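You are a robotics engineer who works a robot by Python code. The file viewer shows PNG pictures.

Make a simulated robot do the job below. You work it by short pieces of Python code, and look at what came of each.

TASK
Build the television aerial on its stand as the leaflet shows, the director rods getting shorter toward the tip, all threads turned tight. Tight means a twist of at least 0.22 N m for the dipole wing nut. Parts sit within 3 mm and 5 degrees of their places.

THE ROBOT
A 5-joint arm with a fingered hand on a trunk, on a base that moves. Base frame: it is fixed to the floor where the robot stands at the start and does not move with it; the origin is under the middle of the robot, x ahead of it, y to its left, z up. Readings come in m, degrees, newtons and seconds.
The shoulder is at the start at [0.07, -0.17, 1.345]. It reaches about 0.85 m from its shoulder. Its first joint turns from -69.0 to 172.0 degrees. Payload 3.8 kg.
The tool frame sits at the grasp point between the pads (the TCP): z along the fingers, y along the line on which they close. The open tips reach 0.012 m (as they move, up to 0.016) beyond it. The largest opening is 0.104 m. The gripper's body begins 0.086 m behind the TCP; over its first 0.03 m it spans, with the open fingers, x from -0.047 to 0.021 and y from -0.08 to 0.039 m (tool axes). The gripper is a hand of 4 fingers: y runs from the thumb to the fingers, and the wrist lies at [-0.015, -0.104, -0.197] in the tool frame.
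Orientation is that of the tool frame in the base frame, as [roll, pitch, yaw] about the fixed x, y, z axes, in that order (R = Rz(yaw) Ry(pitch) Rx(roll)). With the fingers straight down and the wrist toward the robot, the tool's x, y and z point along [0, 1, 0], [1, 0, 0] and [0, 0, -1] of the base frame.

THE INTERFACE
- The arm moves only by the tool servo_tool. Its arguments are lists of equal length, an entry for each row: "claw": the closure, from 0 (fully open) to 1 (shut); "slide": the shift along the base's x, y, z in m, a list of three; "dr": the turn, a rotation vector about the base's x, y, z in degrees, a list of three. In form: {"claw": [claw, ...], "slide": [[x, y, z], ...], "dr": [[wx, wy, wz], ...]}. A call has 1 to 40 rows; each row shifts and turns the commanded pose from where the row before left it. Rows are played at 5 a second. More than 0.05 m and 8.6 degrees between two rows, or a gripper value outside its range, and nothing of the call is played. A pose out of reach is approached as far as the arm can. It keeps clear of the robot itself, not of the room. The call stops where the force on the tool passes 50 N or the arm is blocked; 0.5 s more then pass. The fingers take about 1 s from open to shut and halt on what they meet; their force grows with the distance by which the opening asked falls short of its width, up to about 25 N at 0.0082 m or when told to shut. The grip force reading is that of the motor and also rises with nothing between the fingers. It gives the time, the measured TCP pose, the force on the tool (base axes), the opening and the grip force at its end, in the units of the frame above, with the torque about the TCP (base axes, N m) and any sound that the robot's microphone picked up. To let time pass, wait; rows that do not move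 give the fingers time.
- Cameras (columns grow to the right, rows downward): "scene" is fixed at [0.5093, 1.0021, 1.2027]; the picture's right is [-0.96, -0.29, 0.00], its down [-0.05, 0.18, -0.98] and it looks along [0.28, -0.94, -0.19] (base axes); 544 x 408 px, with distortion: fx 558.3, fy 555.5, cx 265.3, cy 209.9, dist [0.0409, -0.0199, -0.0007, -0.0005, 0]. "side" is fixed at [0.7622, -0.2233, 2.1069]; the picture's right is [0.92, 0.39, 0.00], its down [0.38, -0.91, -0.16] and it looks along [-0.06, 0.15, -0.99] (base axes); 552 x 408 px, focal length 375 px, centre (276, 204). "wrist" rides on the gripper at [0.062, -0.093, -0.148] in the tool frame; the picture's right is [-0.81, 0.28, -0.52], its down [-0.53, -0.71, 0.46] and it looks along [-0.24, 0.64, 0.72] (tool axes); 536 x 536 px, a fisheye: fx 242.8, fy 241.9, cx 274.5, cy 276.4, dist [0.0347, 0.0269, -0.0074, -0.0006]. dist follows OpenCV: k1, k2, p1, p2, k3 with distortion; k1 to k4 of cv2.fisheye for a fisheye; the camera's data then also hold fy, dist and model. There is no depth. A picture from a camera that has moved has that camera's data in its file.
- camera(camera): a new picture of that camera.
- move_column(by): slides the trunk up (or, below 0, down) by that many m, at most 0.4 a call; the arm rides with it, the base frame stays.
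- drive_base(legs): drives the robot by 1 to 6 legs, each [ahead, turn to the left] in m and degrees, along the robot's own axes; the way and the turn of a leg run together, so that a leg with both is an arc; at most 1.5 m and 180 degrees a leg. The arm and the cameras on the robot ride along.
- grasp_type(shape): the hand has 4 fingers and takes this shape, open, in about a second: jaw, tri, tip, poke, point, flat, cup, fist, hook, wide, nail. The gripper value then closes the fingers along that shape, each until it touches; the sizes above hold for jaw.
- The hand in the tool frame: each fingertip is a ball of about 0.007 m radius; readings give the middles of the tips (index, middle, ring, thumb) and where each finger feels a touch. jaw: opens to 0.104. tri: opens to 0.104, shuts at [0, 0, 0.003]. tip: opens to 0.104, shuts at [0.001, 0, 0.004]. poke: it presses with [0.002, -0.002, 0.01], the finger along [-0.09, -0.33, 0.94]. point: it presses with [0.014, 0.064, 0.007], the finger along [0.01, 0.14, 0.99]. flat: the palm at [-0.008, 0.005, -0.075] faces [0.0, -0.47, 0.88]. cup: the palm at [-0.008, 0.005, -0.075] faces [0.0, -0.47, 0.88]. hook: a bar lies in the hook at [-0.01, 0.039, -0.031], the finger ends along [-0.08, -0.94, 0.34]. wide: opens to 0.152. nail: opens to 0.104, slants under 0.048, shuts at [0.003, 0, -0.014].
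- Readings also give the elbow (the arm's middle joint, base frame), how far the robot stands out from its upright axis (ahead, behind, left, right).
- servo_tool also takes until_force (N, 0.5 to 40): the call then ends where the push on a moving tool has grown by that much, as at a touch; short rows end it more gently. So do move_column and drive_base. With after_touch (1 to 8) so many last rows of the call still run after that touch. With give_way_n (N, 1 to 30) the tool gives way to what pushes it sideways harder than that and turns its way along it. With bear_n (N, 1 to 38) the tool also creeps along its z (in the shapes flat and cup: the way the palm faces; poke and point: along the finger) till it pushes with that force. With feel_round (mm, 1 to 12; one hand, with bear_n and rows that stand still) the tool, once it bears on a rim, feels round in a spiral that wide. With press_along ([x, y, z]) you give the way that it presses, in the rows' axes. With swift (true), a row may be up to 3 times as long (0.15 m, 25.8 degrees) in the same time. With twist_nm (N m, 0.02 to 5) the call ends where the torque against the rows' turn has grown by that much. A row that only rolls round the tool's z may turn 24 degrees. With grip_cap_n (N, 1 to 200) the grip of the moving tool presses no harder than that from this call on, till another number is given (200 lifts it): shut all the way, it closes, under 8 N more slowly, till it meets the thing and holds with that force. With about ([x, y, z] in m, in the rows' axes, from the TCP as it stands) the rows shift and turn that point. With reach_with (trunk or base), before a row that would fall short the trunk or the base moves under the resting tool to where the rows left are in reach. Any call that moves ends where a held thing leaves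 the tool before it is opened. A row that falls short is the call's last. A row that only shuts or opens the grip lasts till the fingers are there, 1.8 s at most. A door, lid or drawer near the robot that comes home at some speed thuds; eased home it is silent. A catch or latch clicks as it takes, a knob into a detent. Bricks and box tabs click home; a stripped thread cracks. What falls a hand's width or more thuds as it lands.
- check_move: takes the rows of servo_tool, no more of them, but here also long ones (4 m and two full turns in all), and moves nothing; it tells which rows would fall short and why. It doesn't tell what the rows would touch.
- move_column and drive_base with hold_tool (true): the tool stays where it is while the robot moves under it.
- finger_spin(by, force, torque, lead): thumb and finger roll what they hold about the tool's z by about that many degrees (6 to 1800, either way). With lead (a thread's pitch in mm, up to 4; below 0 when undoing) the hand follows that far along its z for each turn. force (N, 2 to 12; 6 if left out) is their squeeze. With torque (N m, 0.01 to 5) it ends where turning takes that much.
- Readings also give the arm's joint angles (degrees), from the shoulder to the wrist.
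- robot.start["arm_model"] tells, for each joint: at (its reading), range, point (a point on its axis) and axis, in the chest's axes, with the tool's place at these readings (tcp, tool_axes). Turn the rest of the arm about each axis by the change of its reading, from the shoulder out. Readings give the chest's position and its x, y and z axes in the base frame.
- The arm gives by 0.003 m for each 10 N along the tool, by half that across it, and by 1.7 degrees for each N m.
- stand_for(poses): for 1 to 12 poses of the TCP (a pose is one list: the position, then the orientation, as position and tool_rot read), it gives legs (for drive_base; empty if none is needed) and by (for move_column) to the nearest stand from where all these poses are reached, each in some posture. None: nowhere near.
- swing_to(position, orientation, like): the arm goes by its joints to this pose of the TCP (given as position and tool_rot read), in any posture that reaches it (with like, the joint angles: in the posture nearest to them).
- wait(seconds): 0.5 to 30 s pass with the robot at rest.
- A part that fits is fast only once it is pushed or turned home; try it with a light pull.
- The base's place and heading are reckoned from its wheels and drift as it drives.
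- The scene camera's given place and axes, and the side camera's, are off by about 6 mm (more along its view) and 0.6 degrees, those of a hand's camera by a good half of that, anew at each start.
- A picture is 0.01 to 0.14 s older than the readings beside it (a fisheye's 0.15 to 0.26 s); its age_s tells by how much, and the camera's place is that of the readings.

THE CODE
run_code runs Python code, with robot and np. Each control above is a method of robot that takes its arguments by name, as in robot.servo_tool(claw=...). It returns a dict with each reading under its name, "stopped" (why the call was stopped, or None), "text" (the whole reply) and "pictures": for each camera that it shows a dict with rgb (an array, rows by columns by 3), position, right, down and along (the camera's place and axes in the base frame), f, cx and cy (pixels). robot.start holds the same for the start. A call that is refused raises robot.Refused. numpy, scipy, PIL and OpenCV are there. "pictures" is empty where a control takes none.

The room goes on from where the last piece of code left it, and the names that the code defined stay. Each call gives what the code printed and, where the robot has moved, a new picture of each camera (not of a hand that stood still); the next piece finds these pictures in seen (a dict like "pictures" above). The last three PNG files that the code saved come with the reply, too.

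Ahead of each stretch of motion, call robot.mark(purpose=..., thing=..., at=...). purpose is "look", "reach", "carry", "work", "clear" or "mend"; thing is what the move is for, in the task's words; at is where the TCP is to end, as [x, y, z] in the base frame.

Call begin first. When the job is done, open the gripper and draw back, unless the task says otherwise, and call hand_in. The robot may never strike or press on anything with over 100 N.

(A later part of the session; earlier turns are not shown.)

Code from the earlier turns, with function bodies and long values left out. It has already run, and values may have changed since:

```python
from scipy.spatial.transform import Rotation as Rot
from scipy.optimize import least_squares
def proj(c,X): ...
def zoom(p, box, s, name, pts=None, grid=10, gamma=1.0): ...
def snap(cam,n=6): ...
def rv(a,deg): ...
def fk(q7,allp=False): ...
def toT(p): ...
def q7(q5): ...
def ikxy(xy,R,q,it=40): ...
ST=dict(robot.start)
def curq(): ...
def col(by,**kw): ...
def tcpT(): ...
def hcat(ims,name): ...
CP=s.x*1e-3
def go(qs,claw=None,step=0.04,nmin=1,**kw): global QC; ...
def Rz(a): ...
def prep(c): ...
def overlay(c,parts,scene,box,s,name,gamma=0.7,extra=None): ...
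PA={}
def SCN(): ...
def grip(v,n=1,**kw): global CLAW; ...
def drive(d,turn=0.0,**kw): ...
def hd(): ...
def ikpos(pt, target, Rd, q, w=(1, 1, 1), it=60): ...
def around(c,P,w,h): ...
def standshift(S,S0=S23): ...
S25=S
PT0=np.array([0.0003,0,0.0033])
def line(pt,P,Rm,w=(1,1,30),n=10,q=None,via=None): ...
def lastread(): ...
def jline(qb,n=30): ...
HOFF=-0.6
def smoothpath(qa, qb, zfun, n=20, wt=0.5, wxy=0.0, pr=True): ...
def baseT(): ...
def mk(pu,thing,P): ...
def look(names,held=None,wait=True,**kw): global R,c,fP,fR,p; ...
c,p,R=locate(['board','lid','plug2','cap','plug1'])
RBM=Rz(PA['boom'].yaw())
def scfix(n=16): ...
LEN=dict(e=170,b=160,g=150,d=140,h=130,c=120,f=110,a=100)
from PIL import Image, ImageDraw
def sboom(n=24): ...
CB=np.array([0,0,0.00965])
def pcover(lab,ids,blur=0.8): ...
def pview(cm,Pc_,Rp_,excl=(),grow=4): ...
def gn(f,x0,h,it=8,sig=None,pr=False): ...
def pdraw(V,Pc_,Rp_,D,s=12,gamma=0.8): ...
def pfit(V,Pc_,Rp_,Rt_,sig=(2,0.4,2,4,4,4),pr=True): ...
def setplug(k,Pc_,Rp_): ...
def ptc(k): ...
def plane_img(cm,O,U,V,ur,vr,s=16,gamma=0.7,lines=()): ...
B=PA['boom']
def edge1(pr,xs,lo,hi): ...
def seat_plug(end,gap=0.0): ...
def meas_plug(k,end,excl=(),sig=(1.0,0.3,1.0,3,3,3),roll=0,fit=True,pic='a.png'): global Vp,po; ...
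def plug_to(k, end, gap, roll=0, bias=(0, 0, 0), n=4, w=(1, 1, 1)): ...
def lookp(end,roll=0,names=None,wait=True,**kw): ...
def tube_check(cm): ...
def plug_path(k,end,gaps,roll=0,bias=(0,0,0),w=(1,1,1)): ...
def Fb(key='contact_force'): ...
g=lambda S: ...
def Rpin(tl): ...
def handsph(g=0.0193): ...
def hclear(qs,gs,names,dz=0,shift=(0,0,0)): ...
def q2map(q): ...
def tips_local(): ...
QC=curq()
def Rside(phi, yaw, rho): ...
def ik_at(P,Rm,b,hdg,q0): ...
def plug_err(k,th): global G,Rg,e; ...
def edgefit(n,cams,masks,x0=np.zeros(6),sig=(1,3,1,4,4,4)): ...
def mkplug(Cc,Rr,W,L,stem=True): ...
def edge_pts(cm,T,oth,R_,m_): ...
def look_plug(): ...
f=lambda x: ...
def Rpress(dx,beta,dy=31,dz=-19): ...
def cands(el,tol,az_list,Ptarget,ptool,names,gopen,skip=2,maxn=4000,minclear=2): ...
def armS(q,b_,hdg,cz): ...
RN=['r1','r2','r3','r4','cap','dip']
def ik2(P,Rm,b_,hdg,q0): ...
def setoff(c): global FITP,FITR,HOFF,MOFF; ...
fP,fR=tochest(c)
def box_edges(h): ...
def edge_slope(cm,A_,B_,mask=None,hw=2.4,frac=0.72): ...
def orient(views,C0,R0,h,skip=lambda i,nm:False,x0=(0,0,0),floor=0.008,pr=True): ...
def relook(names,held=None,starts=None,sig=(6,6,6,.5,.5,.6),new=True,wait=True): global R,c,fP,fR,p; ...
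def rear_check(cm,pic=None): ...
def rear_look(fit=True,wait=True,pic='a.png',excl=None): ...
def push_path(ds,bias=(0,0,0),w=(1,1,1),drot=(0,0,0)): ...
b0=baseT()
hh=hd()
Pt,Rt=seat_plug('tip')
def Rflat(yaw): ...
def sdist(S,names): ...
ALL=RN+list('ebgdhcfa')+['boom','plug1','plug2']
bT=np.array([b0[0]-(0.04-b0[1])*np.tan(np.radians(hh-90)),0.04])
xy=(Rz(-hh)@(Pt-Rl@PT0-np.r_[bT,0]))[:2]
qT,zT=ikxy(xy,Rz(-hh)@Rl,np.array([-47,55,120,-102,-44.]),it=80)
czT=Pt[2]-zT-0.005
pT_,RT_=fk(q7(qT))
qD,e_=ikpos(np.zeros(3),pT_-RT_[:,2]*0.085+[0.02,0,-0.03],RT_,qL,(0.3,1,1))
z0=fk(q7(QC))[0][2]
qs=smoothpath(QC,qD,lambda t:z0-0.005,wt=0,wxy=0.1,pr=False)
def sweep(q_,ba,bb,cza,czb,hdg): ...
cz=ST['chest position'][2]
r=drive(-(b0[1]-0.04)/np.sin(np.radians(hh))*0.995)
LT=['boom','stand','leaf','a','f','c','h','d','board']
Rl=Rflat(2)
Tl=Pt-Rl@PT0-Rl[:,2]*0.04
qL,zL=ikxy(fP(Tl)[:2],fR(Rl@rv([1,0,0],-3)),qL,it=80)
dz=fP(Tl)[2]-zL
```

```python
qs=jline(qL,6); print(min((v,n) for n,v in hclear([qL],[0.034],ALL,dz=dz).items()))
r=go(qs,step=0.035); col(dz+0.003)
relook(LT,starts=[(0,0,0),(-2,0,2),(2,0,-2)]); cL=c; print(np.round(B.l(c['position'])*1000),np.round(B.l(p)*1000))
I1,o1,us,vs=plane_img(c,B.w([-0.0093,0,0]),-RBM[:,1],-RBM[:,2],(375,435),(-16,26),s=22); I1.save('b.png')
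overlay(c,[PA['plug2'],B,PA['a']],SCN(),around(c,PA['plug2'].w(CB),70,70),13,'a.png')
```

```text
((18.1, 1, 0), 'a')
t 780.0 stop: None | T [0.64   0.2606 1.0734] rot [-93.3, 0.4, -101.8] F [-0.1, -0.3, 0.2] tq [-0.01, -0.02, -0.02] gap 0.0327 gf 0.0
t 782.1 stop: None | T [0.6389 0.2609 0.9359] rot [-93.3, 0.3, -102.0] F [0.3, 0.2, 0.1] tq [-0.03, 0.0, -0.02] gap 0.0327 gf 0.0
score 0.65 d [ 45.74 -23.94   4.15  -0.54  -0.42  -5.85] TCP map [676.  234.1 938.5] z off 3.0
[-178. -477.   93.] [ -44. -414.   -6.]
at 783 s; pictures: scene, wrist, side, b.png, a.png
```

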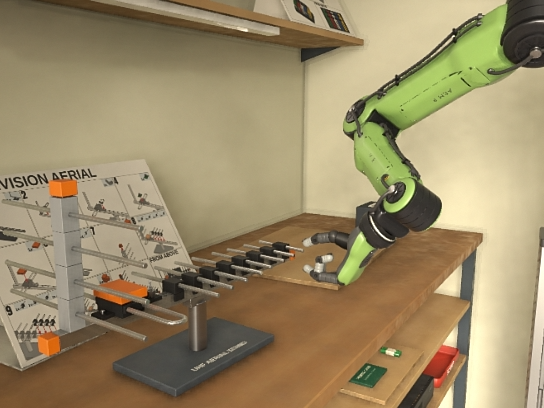

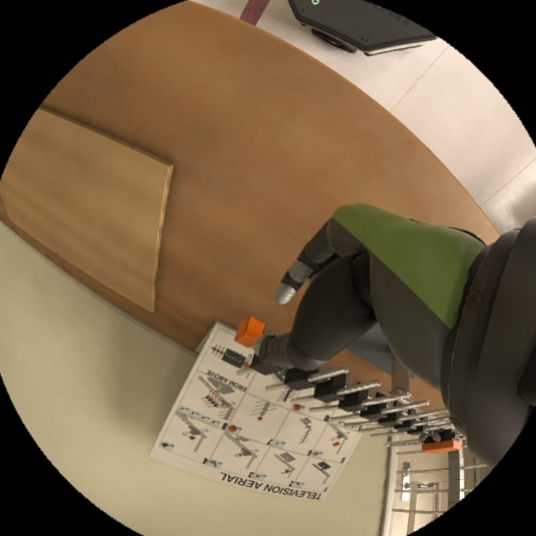

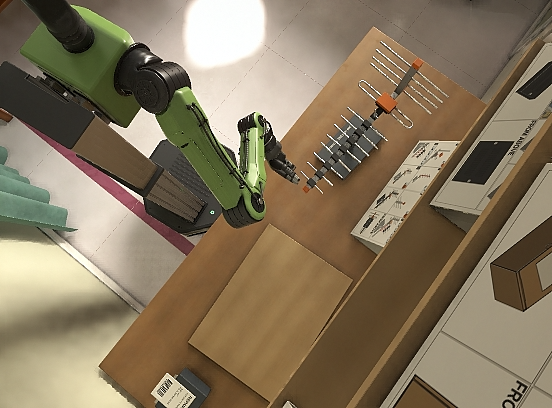

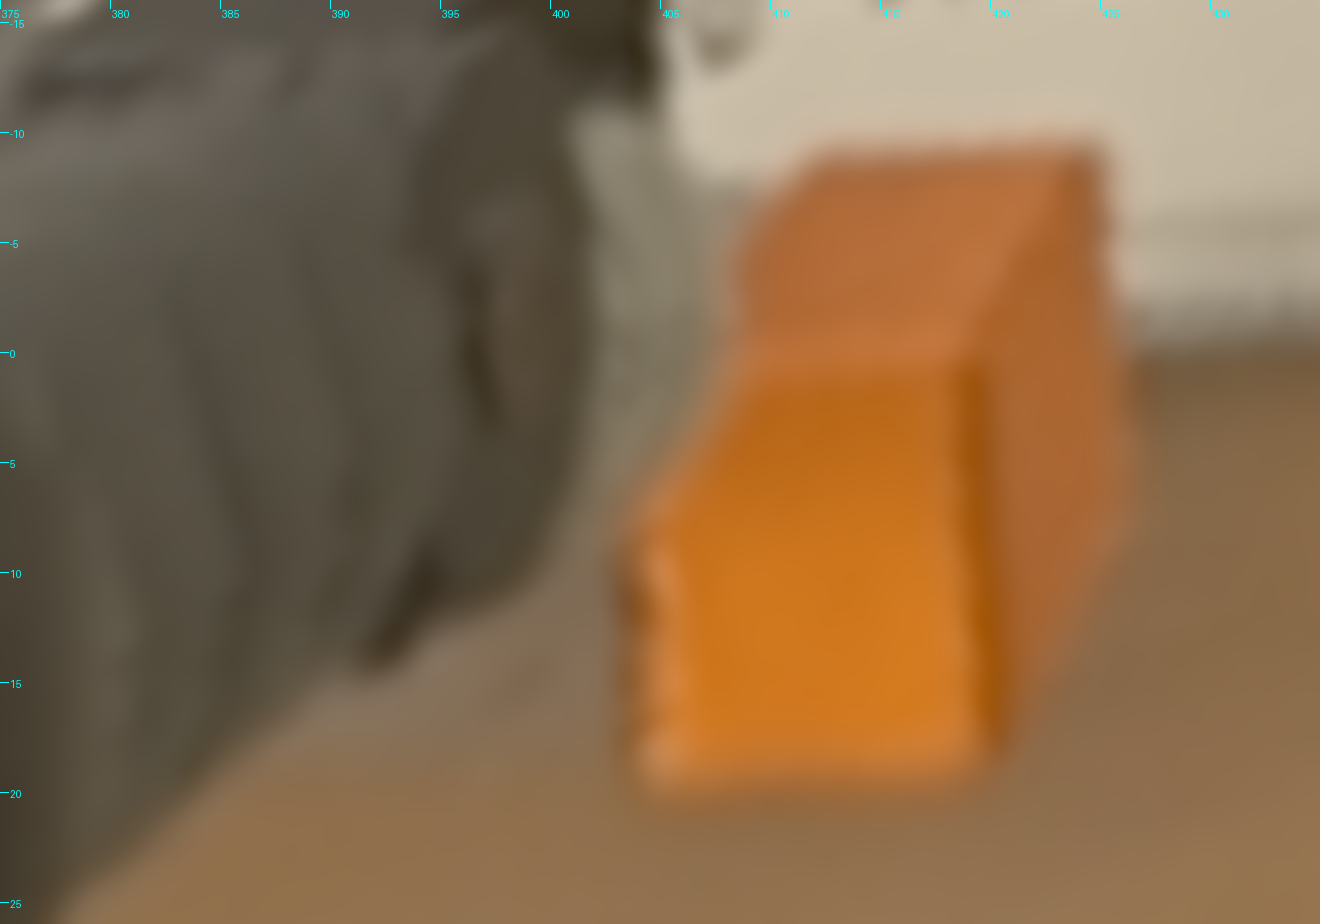

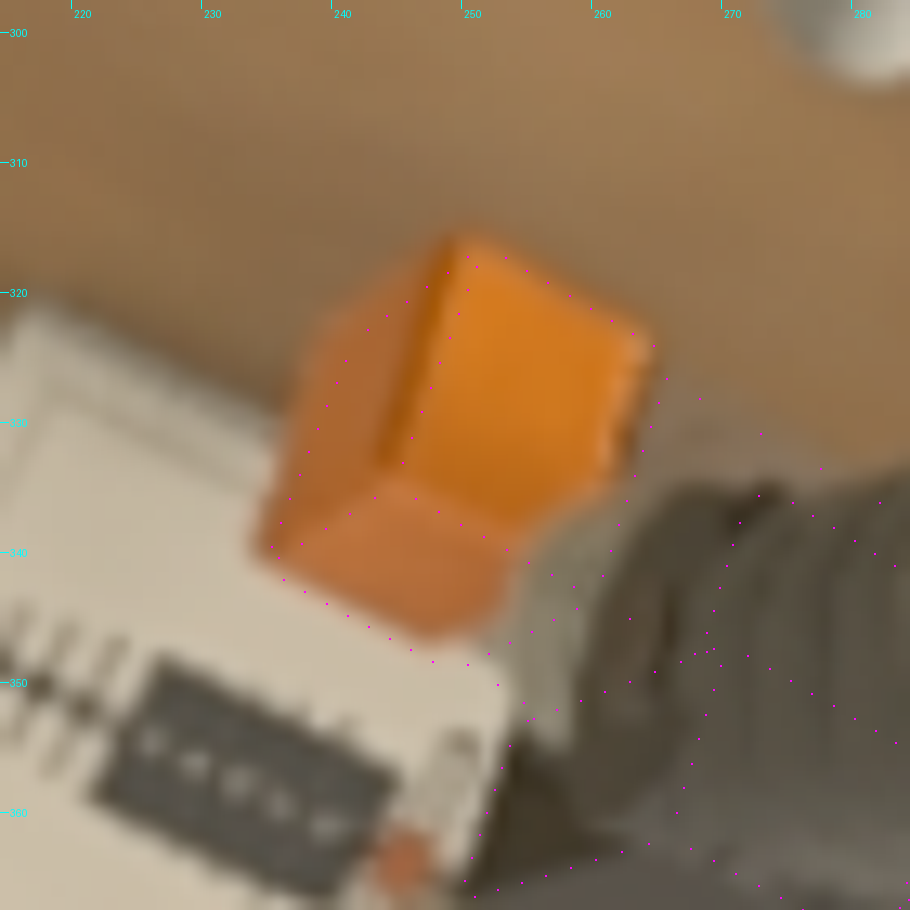

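```python
W_=snap('wrist',32); cL2=dict(cL); cL2.update(rgb=W_['rgb'],rgbf=W_['rgbf']); cL2.pop('feat',None); cL2.pop('G',None); prep(cL2)
I1,o1,us,vs=plane_img(cL2,B.w([-0.0093,0,0]),-RBM[:,1],-RBM[:,2],(398,432),(-14,25),s=24)
from scipy.ndimage import gaussian_filter1d as gf1
def trace(o,along,rng_,win,feat,mode):
    # along='z': edge roughly vertical, gives y(z); along='y': gives z(y)
    Fm=feat(o); pts=[]
    for t in np.arange(rng_[0],rng_[1]+.01,0.5):
        if along=='z': pr=Fm[np.abs(vs-t)<0.25].mean(0); xs=us
        else: pr=Fm[:,np.abs(us-t)<0.25].mean(1); xs=vs
        m=(xs>win[0])&(xs<win[1]); pr=gf1(pr,3)
        if mode=='min': w=np.maximum(0,(pr[m].min()+0.6*(min(pr[m][0],pr[m][-1])-pr[m].min()))-pr[m])
        else: g_=np.abs(np.gradient(pr))[m]; w=np.maximum(0,g_-0.4*g_.max())
        pts.append((t,(w*xs[m]).sum()/w.sum()))
    pts=np.array(pts); co=np.polyfit(pts[:,0],pts[:,1],1); return pts,co
lum=lambda o:o.mean(2); org=lambda o:o[...,0]-1.25*o[...,1]; blue=lambda o:o[...,2]
ED={'z--':trace(o1,'z',(3,16),(417,423),lum,'min'),'z+-':trace(o1,'z',(-7,5),(423,429),org,'g'),'y++':trace(o1,'y',(414,423),(-12,-6.5),blue,'g'),
    'y-+':trace(o1,'y',(410.5,417),(-2,3.5),blue,'g'),'y--':trace(o1,'y',(406.5,417.5),(17,23),org,'g'),'x-+':None,'x--':trace(o1,'z',(9,16),(420.5,427.5),org,'g')}
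ED.pop('x-+'); d=ImageDraw.Draw(I1)
for nm,(pts,co) in ED.items():
    print(nm,'slope %.2f deg'%np.degrees(np.arctan(co[0])),'rms %.2f'%np.std(pts[:,1]-np.polyval(co,pts[:,0])))
    for t,v in pts: y_,z_=(v,t) if nm[0] in 'zx' else (t,v); d.ellipse([(y_-398)*24-1,(z_+14)*24-1,(y_-398)*24+1,(z_+14)*24+1],fill=(0,255,255))
I1.save('a.png')
camL=B.l(cL['position'])*1000
def toplane(P): t=(-9.3-camL[0])/(P[:,0]-camL[0]); Q=camL+(P-camL)*t[:,None]; return np.c_[-Q[:,1],-Q[:,2]]
def slopes(x):
    Rr=Rot.from_rotvec(x,degrees=True).as_matrix(); out=[]
    for nm in ED:
        a,b_,_,_,_=[e_ for e_ in box_edges(np.array([9.6,7.6,9.6])) if e_[4]==nm][0]; Q=toplane(np.array([0,-411.5,-9.5])+np.array([a,b_])@Rr.T); d_=Q[1]-Q[0]
        out.append(np.degrees(np.arctan(d_[0]/d_[1] if nm[0] in 'zx' else d_[1]/d_[0])))
    return np.array(out)
ob=np.array([np.degrees(np.arctan(v[1][0])) for v in ED.values()])
so=least_squares(lambda x:np.r_[(slopes(x)-ob)/np.array([0.7,1,1,2,1,2.5]),x/[10,1.5,1.5]],[-3,0.1,0.1]); print(np.round(so.x,2),'total %.2f'%np.linalg.norm(so.x),np.round(np.sqrt(np.diag(np.linalg.inv(so.jac.T@so.jac))),2),np.round(slopes(so.x)-ob,1))
```

```text
z-- slope 4.94 deg rms 0.06
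z+- slope 4.79 deg rms 0.06
y++ slope -2.87 deg rms 0.03
y-+ slope -6.04 deg rms 0.04
y-- slope -1.66 deg rms 0.05
x-- slope -29.77 deg rms 0.10
[-4.26 -0.79 -1.96] total 4.75 [0.58 1.17 0.98] [-0.4 -0.3 -0.4  2.9 -1.3  1.1]
at 783 s; pictures: a.png
```

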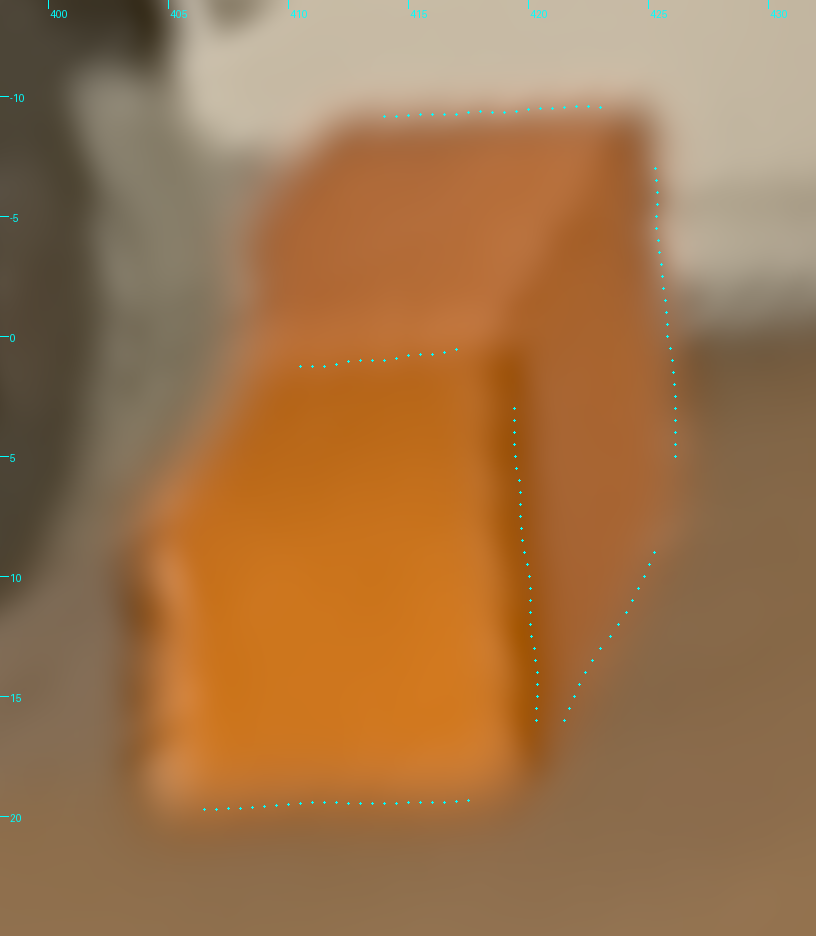

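```python
Pg=B.w([0,-0.4125,-0.0083])
def Rtw(a_): return RBM@rv([1,0,0],a_+1e-9)@RBM.T@Rflat(3)
qM,zM=ikxy(fP(Pg-Rtw(0)@PT0)[:2],fR(Rtw(0)),QC,it=80); dzM=fP(Pg-Rtw(0)@PT0)[2]-zM; print(np.round(qM,1),'trunk',dzM)
for a_ in (-8,-4,0,4,8):
    q_,e_=ikpos(PT0,fP(Pg),fR(Rtw(a_)),qM,(1,1,4)); print(a_,np.round(q_,1),np.round(e_,1),hclear([q_],[0.02],['a','f']))
qs=line(PT0,Pg,Rtw(-8),w=(1,1,4),n=5); print(hclear(qs,[0.034]*len(qs),['a','f','plug2','boom']))
```

```text
[-50.7  58.7 121.7 -98.4 -42.4] trunk 0.009054407648344698
-8 [ -47.    56.2  120.9 -104.2  -52.9] [ 2.7 -0.5  0. ] {'a': (7.9, 1, 0), 'f': (30.7, 19, 0), 'table': (38.4, 0)}
-4 [ -49.3   58.   122.  -102.   -47.3] [ 2.  -0.5  0. ] {'a': (9.1, 1, 0), 'f': (31.3, 19, 0), 'table': (39.8, 0)}
0 [-51.7  60.1 123.  -99.8 -41.3] [ 1.1 -0.4  0. ] {'a': (9.6, 16, 0), 'f': (31.9, 19, 0), 'table': (41.5, 0)}
4 [-54.2  62.5 123.9 -97.6 -34.9] [ 0.1 -0.   0. ] {'a': (7.5, 16, 0), 'f': (32.4, 19, 0), 'table': (43.6, 0)}
8 [-56.9  65.2 124.8 -95.5 -28. ] [-1.   0.5 -0. ] {'a': (5.5, 16, 0), 'f': (32.8, 19, 0), 'table': (45.2, 0)}
gives max [2.7 0.5 0. ] last [ 2.7 -0.5  0. ] q [ -47.   56.  121. -104.  -53.]
{'a': (7.0, 1, 5), 'f': (30.7, 19, 5), 'plug2': (5.9, 0, 4), 'boom': (9.6, 1, 5), 'table': (38.4, 5)}
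at 783 s; pictures: none, as the robot has not moved
```

```python
mk('mend','boom end plug',Pg)
r=go(qs,nmin=5,until_force=3); print(r['stopped'])
relook(LT,starts=[(0,0,0),(-2,0,2),(2,0,-2)]); lastread(); print(tips_local())
Sl=sboom(); tp=p+np.array(ST['fingertips'])[[0,3]]@R.T
circ=np.vstack([proj(Sl,t_+0.007*(np.outer(np.cos(np.linspace(0,6.28,24)),Sl['right'])+np.outer(np.sin(np.linspace(0,6.28,24)),Sl['down']))) for t_ in tp])
hcat([overlay(c,[PA['plug2'],B,PA['a']],SCN(),around(c,PA['plug2'].w(CB),80,80),11,None),overlay(Sl,[PA['plug2']],SCN(),around(Sl,PA['plug2'].w(CB),50,50),17,None,extra=circ)],'a.png')
```

```text
t 784.8 stop: None | T [0.6795 0.2632 0.9306] rot [-88.3, -7.8, -99.9] F [1.0, 0.2, -0.5] tq [0.0, 0.0, -0.01] gap 0.0327 gf 0.0
None
score 0.65 d [ 45.33 -28.11   3.96  -0.52  -0.29  -5.82] TCP map [717.4 231.6 936.1] z off 5.5
F [-0.  -0.2 -0. ] tips [[-0.0003, 0.0228, 0.0041], [-0.0089, -0.0027, -0.047], [-0.0248, -0.0063, -0.0553], [0.0, -0.0245, 0.0025]] touch None gap 0.0327 gf 0.1 []
[[   2.5 -415.4  -30.7]
 [  -1.2 -409.3   16.1]]
at 785 s; pictures: scene, wrist, side, a.png
```

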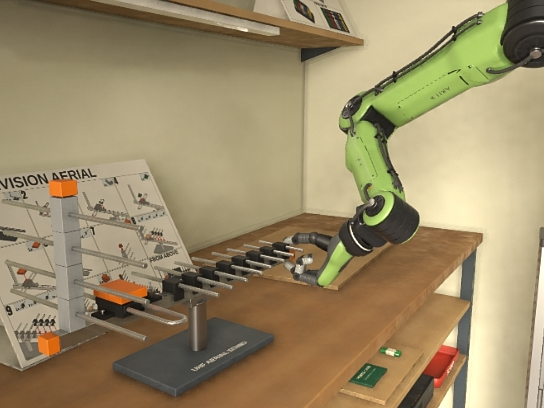

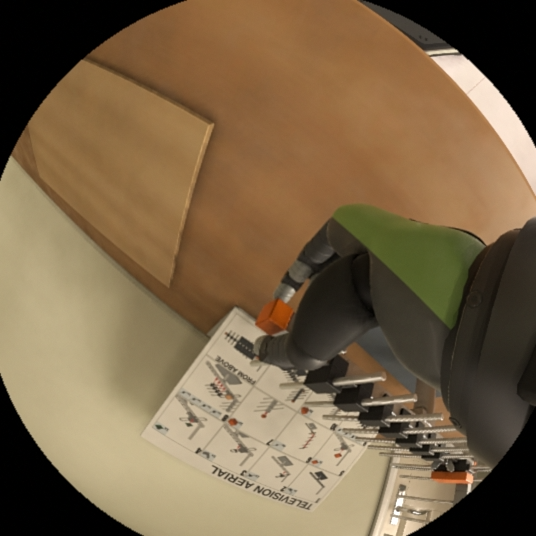

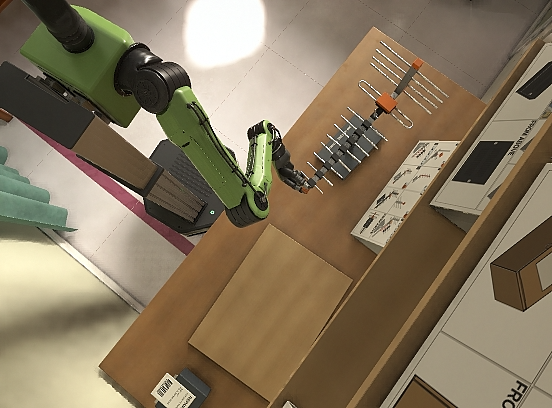

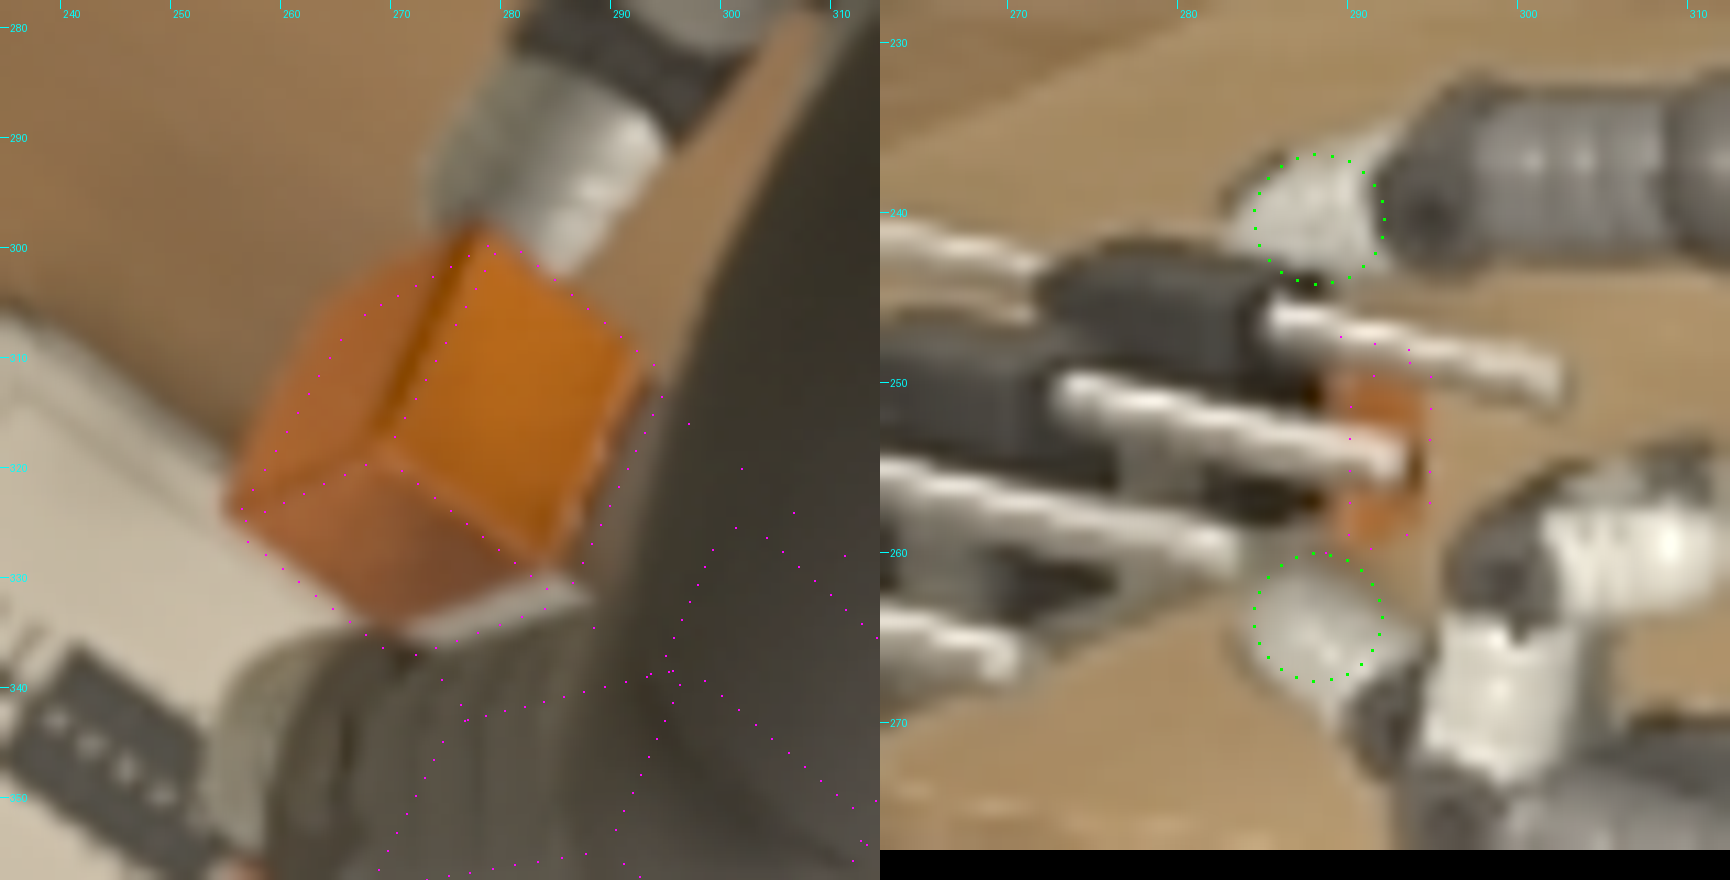

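```python
cB=c; Pg=B.w([0,-0.4120,-0.0092])
qs=line(PT0,Pg,R,w=(1,1,4),n=2); go(qs,nmin=2,claw=0.78)
grip(1.0,2,grip_cap_n=22); lastread(); print('F',Fb(),'tq',Fb('ft_torque') if False else np.round(RBM.T@Rz(HOFF)@toT(ST['ft_torque']),3))
def Tq(): return np.round(RBM.T@Rz(HOFF)@toT(ST['ft_torque']),3)
qs=[QC.copy()]
for t in np.linspace(0.2,1,5):
    q_,e_=ikpos(PT0,fP(Pg+RBM@np.array([0,0.002,-0.001])*t),fR(Rtw(-8+16*t)),qs[-1],(1,1,4)); qs.append(q_)
r=go(np.array(qs),nmin=8,twist_nm=0.3); lastread(); print('F',Fb(),'tq',Tq())
relook(LT,starts=[(0,0,0),(-2,0,2),(2,0,-2)],wait=False); print(tips_local()); cU=c
def side_img(cm): return plane_img(cm,B.w([-0.0093,0,0]),-RBM[:,1],-RBM[:,2],(395,432),(-14,25),s=22)[0]
hcat([side_img(cB),side_img(c)],'a.png'); standshift(scfix(8),S25)
```

```text
gives max [0.2 0.  0. ] last [-0.2  0.  -0. ] q [ -47.   56.  121. -104.  -53.]
t 786.1 stop: None | T [0.6801 0.2636 0.93  ] rot [-88.4, -7.7, -99.9] F [0.8, -0.5, 0.3] tq [0.01, 0.02, -0.01] gap 0.0265 gf 1.0
t 787.6 stop: None | T [0.6798 0.2632 0.9299] rot [-88.5, -7.5, -100.1] F [1.0, 0.5, 0.0] tq [0.07, 0.01, 0.02] gap 0.0157 gf 21.6
tips [[-0.0002, 0.0138, 0.0029], [-0.0081, -0.0028, -0.0557], [-0.0256, -0.0055, -0.0629], [0.0002, -0.0157, 0.0032]] touch [[0.0012, 0.0093, 0.0037], None, None, [0.0005, -0.0095, 0.0024]]
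F [0.4 0.4 0.5] tips [[-0.0002, 0.0138, 0.0029], [-0.0081, -0.0028, -0.0557], [-0.0256, -0.0055, -0.0629], [0.0002, -0.0157, 0.0032]] touch [[0.0012, 0.0093, 0.0037], None, None, [0.0005, -0.0095, 0.0024]] gap 0.0157 gf 21.6 []
F [0.9 0.7 0. ] tq [0.066 0.027 0.02 ]
t 789.6 stop: None | T [0.6791 0.2624 0.9297] rot [-91.1, 8.3, -101.8] F [-2.2, -4.7, -0.3] tq [-0.11, -0.03, -0.03] gap 0.0151 gf 22.4
F [-0.9 -5.1 -0.3] tips [[0.0001, 0.0143, 0.0027], [-0.008, -0.0021, -0.0581], [-0.0254, -0.0038, -0.0663], [-0.0029, -0.0148, 0.0028]] touch [[0.0004, 0.0099, 0.0028], None, None, [-0.0012, -0.0098, 0.0023]] gap 0.0151 gf 22.4 []
F [-1.  -5.1 -0.3] tq [-0.1   -0.056 -0.03 ]
score 0.65 d [ 45.3  -28.12   3.75  -0.7   -0.57  -5.95] TCP map [717.2 232.1 933.8] z off 4.1
[[  -0.4 -410.5  -24.7]
 [   0.  -411.4    4.5]]
shift px (post top, stand plate, boom tip, box) [[-0.06, -0.01], [-0.11, 0.05], [0.51, 0.07], [-0.35, -0.29]]
at 790 s; pictures: scene, wrist, side, a.png
```

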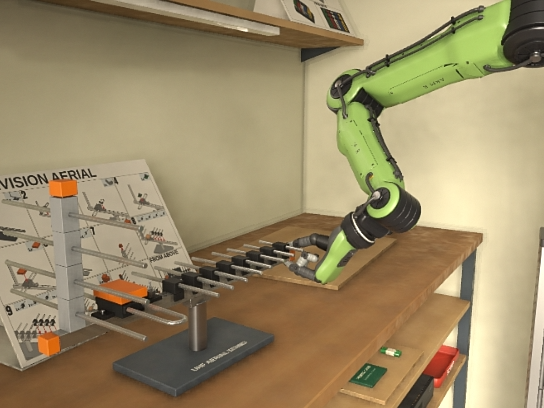

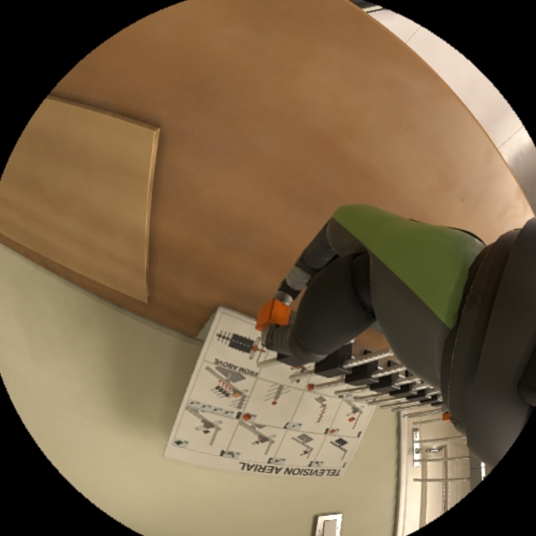

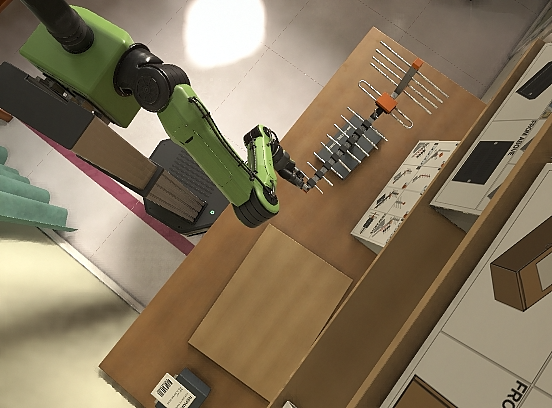

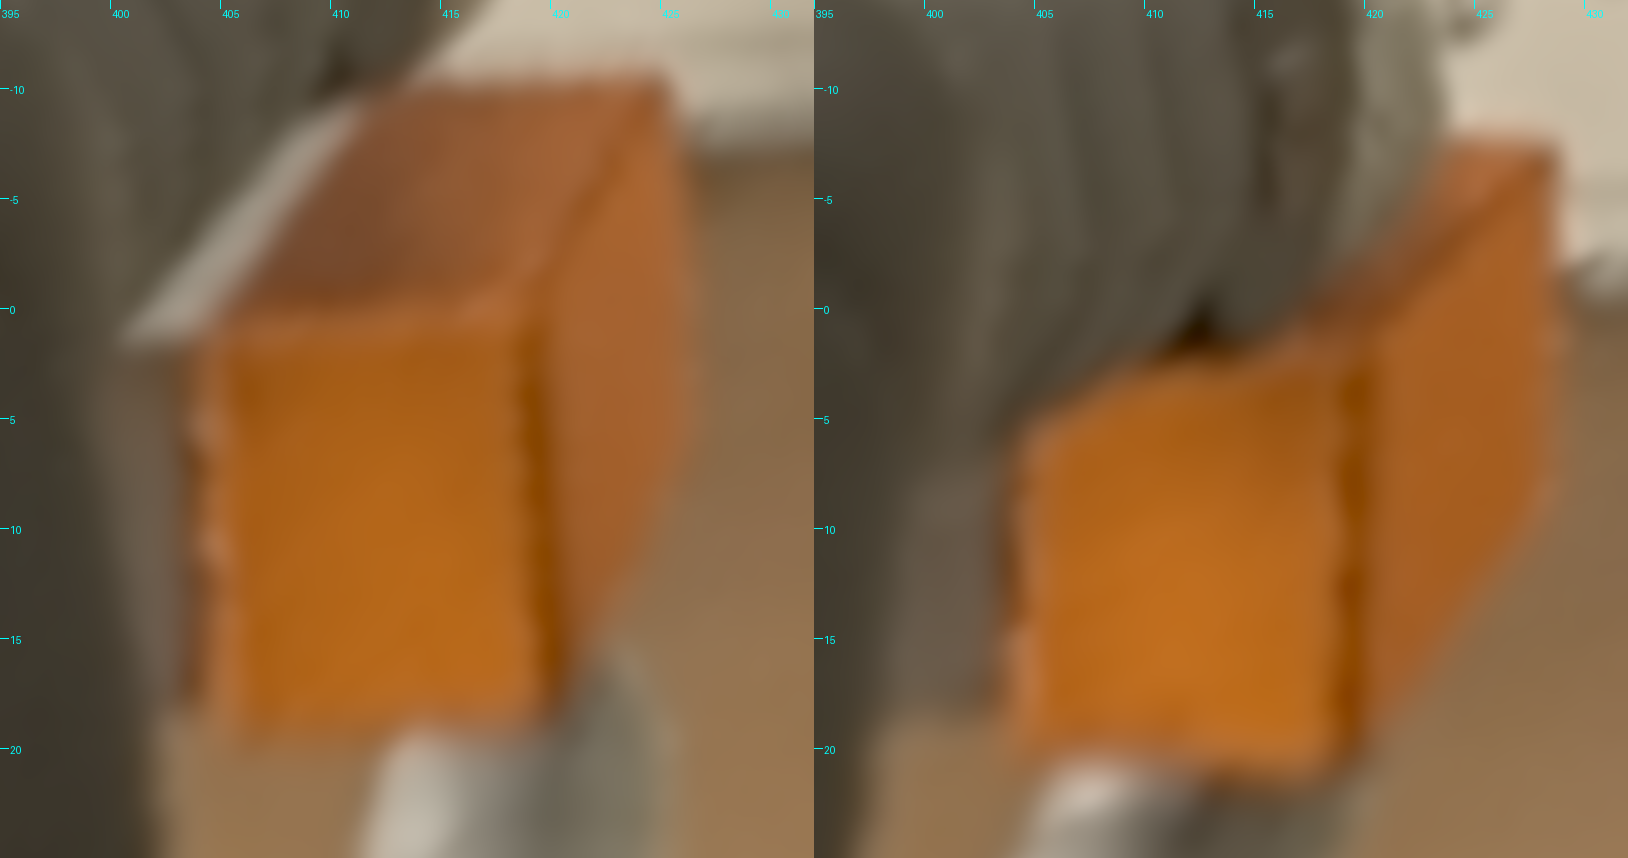

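```python
grip(0.70,2,grip_cap_n=8); lastread()
relook(LT,starts=[(0,0,0),(-2,0,2),(2,0,-2)]); cW=c
hcat([side_img(cU),side_img(c)],'a.png')
```

```text
t 791.5 stop: None | T [0.6791 0.2641 0.9285] rot [-91.2, 8.2, -101.6] F [-0.5, 0.3, -0.1] tq [0.01, -0.01, 0.0] gap 0.0335 gf 0.1
tips [[-0.0002, 0.0233, 0.004], [-0.0078, -0.0042, -0.0483], [-0.0246, -0.0066, -0.0559], [0.0, -0.0244, 0.0034]] touch None
F [ 0.3 -0.7 -0. ] tips [[-0.0002, 0.0233, 0.004], [-0.0078, -0.0042, -0.0483], [-0.0246, -0.0066, -0.0559], [0.0, -0.0244, 0.0034]] touch None gap 0.0335 gf 0.1 []
score 0.67 d [ 46.34 -27.72   4.59  -0.31  -0.43  -5.77] TCP map [717.  233.2 933.4] z off 4.9
at 792 s; pictures: scene, wrist, side, a.png
```

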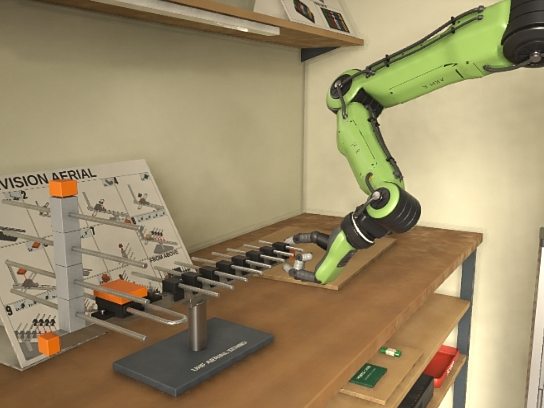

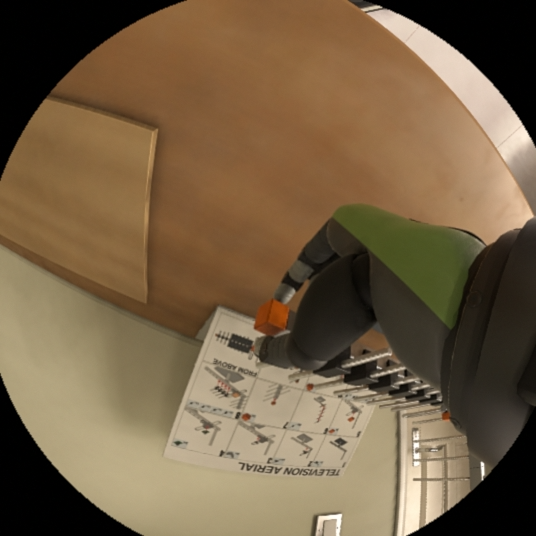

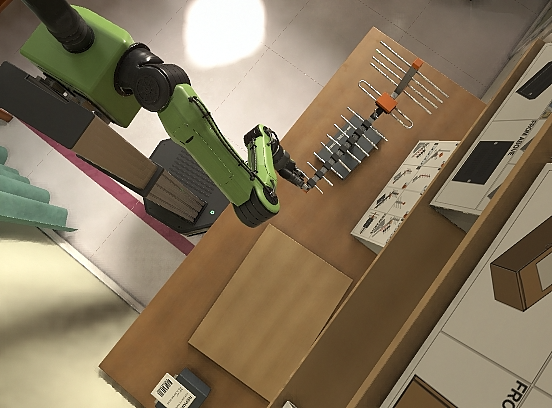

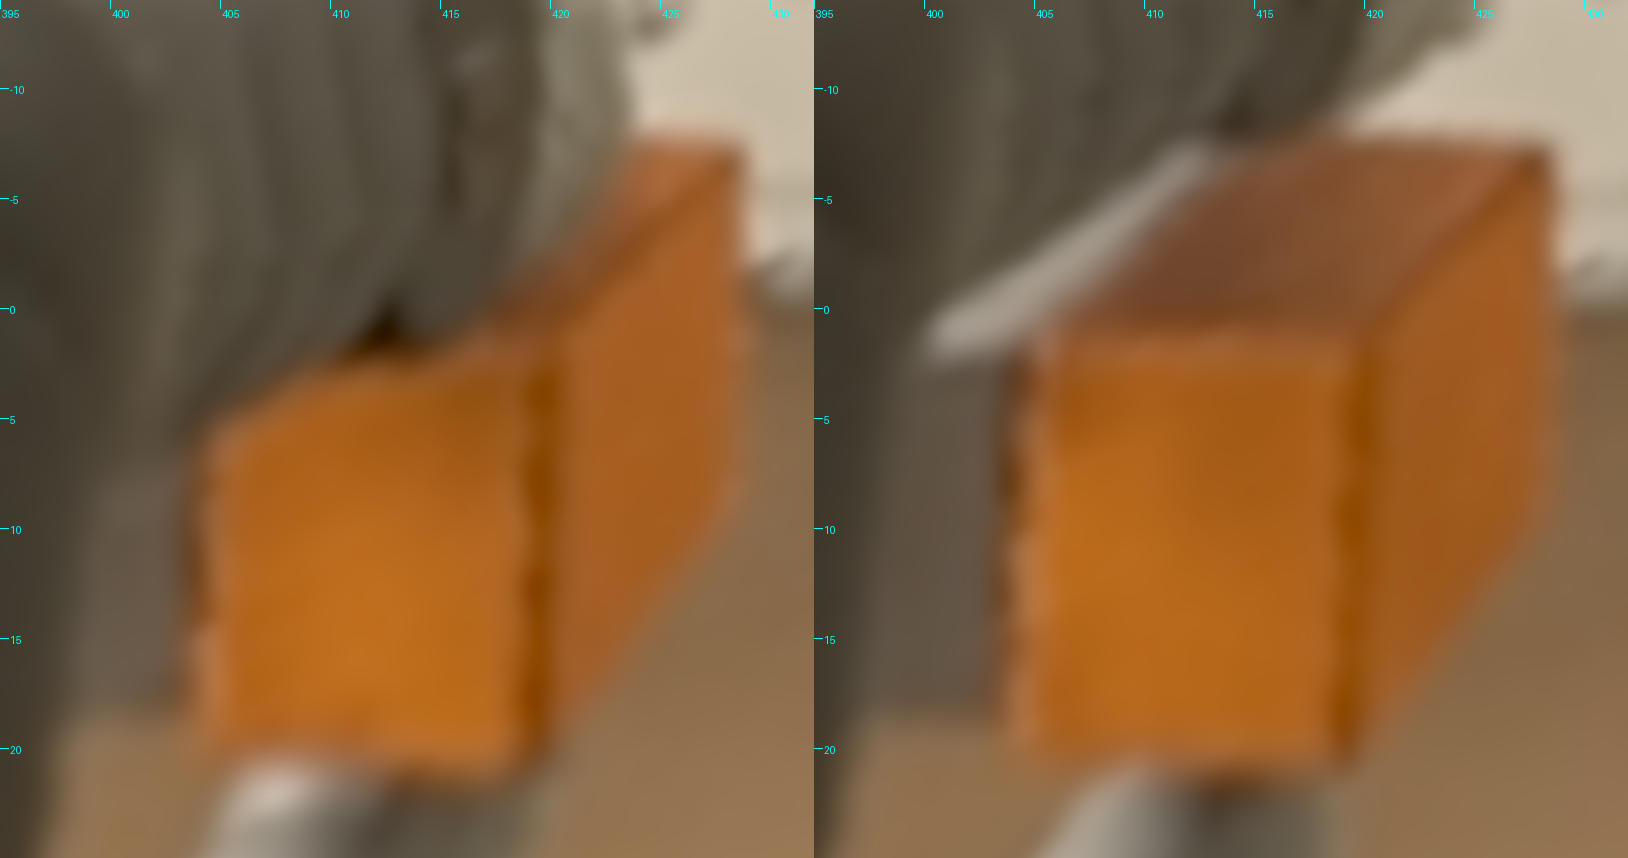

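```python
Pg=B.w([0,-0.4130,-0.0100])
qs=line(PT0,Pg,Rtw(2),w=(1,1,4),n=3); go(qs,nmin=3,claw=0.77)
grip(1.0,2,grip_cap_n=24); lastread(); print('F',Fb(),'tq',Tq())
qs=[QC.copy()]
for t in np.linspace(0.2,1,5):
    q_,e_=ikpos(PT0,fP(Pg+RBM@np.array([0,0.011,0.0005])*t),fR(Rtw(2-2*t)),qs[-1],(1,1,4)); qs.append(q_)
T0=tcpT(); r=go(np.array(qs),nmin=9,until_force=12.5); lastread(); print('moved',np.round(RBM.T@Rz(HOFF)@(tcpT()-T0)*1000,1),'F',Fb(),'tq',Tq())
relook(LT,starts=[(0,0,0),(-2,0,2),(2,0,-2)],wait=False); print(tips_local())
hcat([side_img(cW),side_img(c)],'a.png'); standshift(scfix(8),S25)
```

```text
gives max [0.6 0.2 0. ] last [ 0.6 -0.2  0. ] q [-52.  61. 123. -99. -39.]
t 793.1 stop: None | T [0.6794 0.2638 0.9293] rot [-89.7, 2.2, -100.8] F [-0.1, 0.0, 0.3] tq [-0.01, 0.02, -0.01] gap 0.025 gf 0.1
joints off plan [ 0.4046 -0.3493 -0.0981 -0.6093 -0.5223]
t 794.6 stop: None | T [0.6795 0.2636 0.9292] rot [-89.7, 2.2, -100.8] F [1.9, 0.3, 1.0] tq [-0.03, 0.04, 0.02] gap 0.0152 gf 24.6
tips [[0.0001, 0.0143, 0.003], [-0.0086, -0.0032, -0.0536], [-0.0253, -0.0069, -0.0612], [-0.0001, -0.0139, 0.0028]] touch [[-0.0002, 0.0115, 0.0043], None, None, [0.0002, -0.009, 0.0016]]
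F [ 0.3 -0.1  0.1] tips [[0.0001, 0.0143, 0.003], [-0.0086, -0.0032, -0.0536], [-0.0253, -0.0069, -0.0612], [-0.0001, -0.0139, 0.0028]] touch [[-0.0002, 0.0115, 0.0043], None, None, [0.0002, -0.009, 0.0016]] gap 0.0152 gf 24.6 []
F [1.8 0.7 1. ] tq [-0.039  0.032  0.02 ]
t 796.7 stop: stopped in row 8: the force on the tool changed by as much as was asked; the commanded pose now lies on the row's line, as far along as the tool got | T [0.6789 0.2656 0.9295] rot [-89.4, 1.0, -100.9] F [-1.6, -6.5, 0.2] tq [0.0, 0.02, -0.03] gap 0.0152 gf 23.8
F [ 0.2 -6.7  0.2] tips [[0.0002, 0.0139, 0.0032], [-0.0089, -0.002, -0.0579], [-0.0248, -0.004, -0.066], [0.0001, -0.0139, 0.0015]] touch [[0.0016, 0.0108, 0.0039], None, None, [0.0013, -0.0088, 0.002]] gap 0.0152 gf 23.8 []
moved [-0.6  2.   0.3] F [-0.  -6.7  0.2] tq [-0.005  0.019 -0.03 ]
score 0.63 d [ 46.4  -28.4    4.59  -0.47  -0.37  -5.98] TCP map [717.  234.4 934.9] z off 5.4
[[   0.2 -410.   -23.3]
 [  -2.  -410.3    4.5]]
shift px (post top, stand plate, boom tip, box) [[-0.05, -0.01], [-0.14, 0.07], [0.47, 0.06], [-0.33, -0.27]]
at 797 s; pictures: scene, wrist, side, a.png
```

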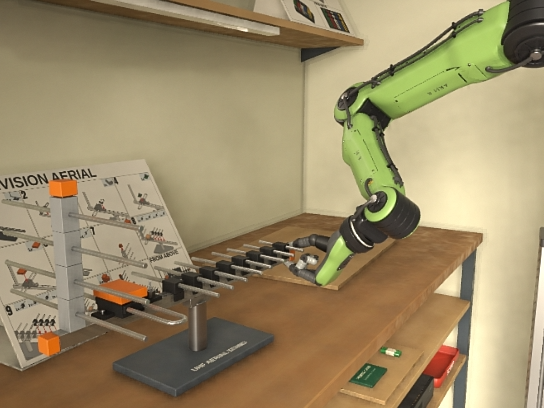

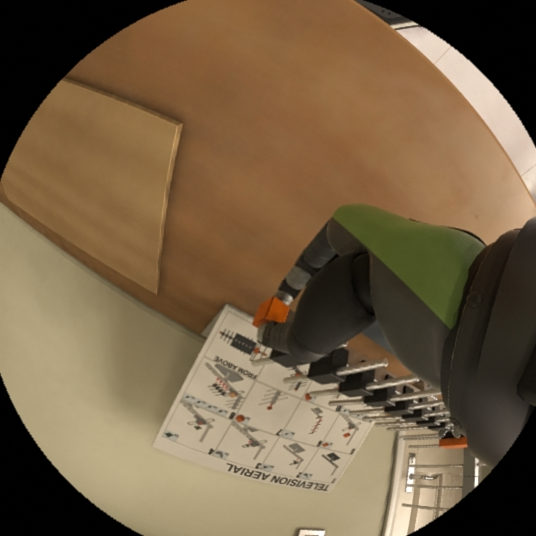

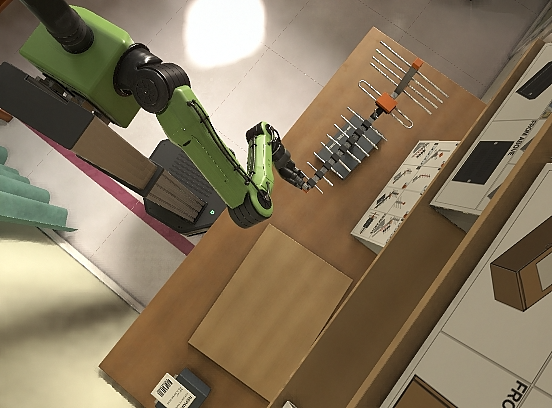

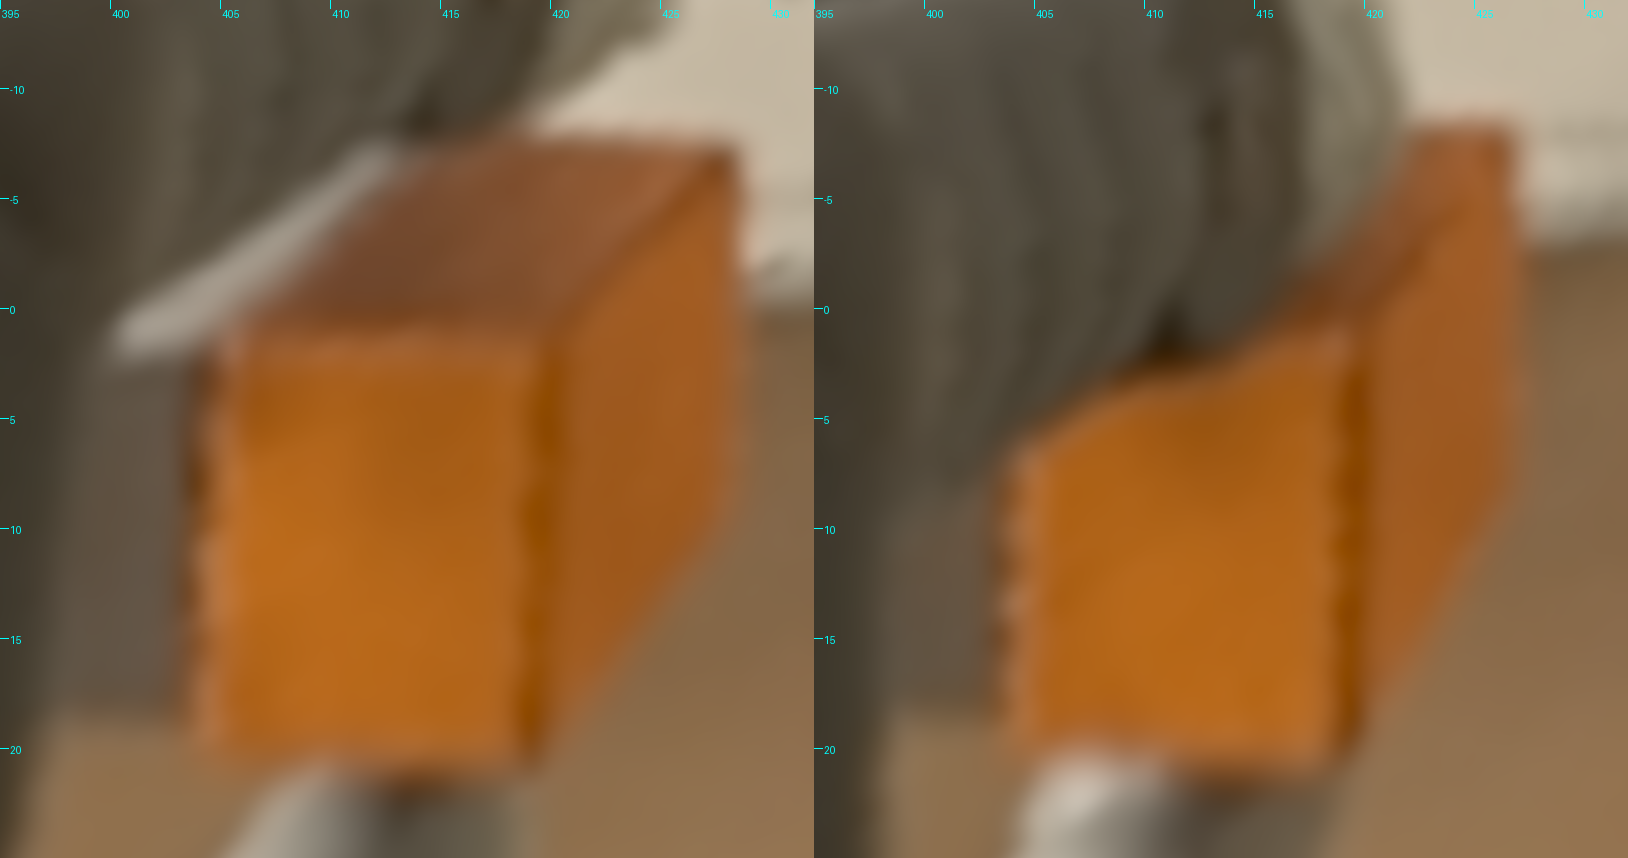

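```python
mk('clear','boom end plug',p+RBM@[-0.05,-0.02,0.0])
grip(0.70,2,grip_cap_n=8); print(Fb()); QC=curq()
relook(LT,starts=[(0,0,0),(-2,0,2),(2,0,-2)]); cX=c
qs=line(PT0,p+R@PT0+RBM@np.array([-0.045,-0.022,0.0]),Rtw(-2),w=(0.5,1,2),n=4); print(hclear(qs,[0.034]*len(qs),['a','f','plug2','boom']))
r=go(qs,nmin=3); assert r['stopped'] is None
relook(LT,starts=[(0,0,0),(-2,0,2),(2,0,-2)]); cY=c
def side_img2(cm): return plane_img(cm,B.w([-0.0093,0,0]),-RBM[:,1],-RBM[:,2],(372,432),(-26,25),s=15)[0]
hcat([side_img2(cX),side_img2(c)],'a.png')
Sl=sboom(32); zoom(Sl,(0,170,320,400),5,'b.png',gamma=0.8)
```

```text
t 798.6 stop: None | T [0.6794 0.2666 0.9291] rot [-89.4, 1.0, -100.8] F [1.3, -0.7, 0.3] tq [0.0, 0.01, 0.07] gap 0.0337 gf 0.1
tips [[-0.0003, 0.0238, 0.0043], [-0.0087, -0.0024, -0.0485], [-0.0243, -0.0067, -0.0567], [0.0001, -0.0245, 0.0034]] touch None
[ 1.4 -0.4  0.3]
score 0.64 d [ 44.02 -28.61   4.66  -0.46  -0.35  -5.85] TCP map [717.5 235.2 934.6] z off 5.5
gives max [4.  0.3 0. ] last [-4.   0.3 -0. ] q [ -50.   54.  130. -106.  -46.]
{'a': (7.3, 1, 0), 'f': (28.6, 19, 0), 'plug2': (6.8, 1, 0), 'boom': (8.8, 1, 0), 'table': (40.4, 0)}
centred by [ 0.7 -0.1  0.7]
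t 800.2 stop: None | T [0.6354 0.2448 0.9298] rot [-94.5, -1.9, -100.5] F [0.3, 0.2, 0.5] tq [0.0, -0.01, 0.01] gap 0.0337 gf 0.0
score 0.64 d [ 43.56 -23.32   3.89  -0.4   -0.27  -5.79] TCP map [670.1 218.8 935.1] z off 5.8
at 801 s; pictures: scene, wrist, side, a.png, b.png
```

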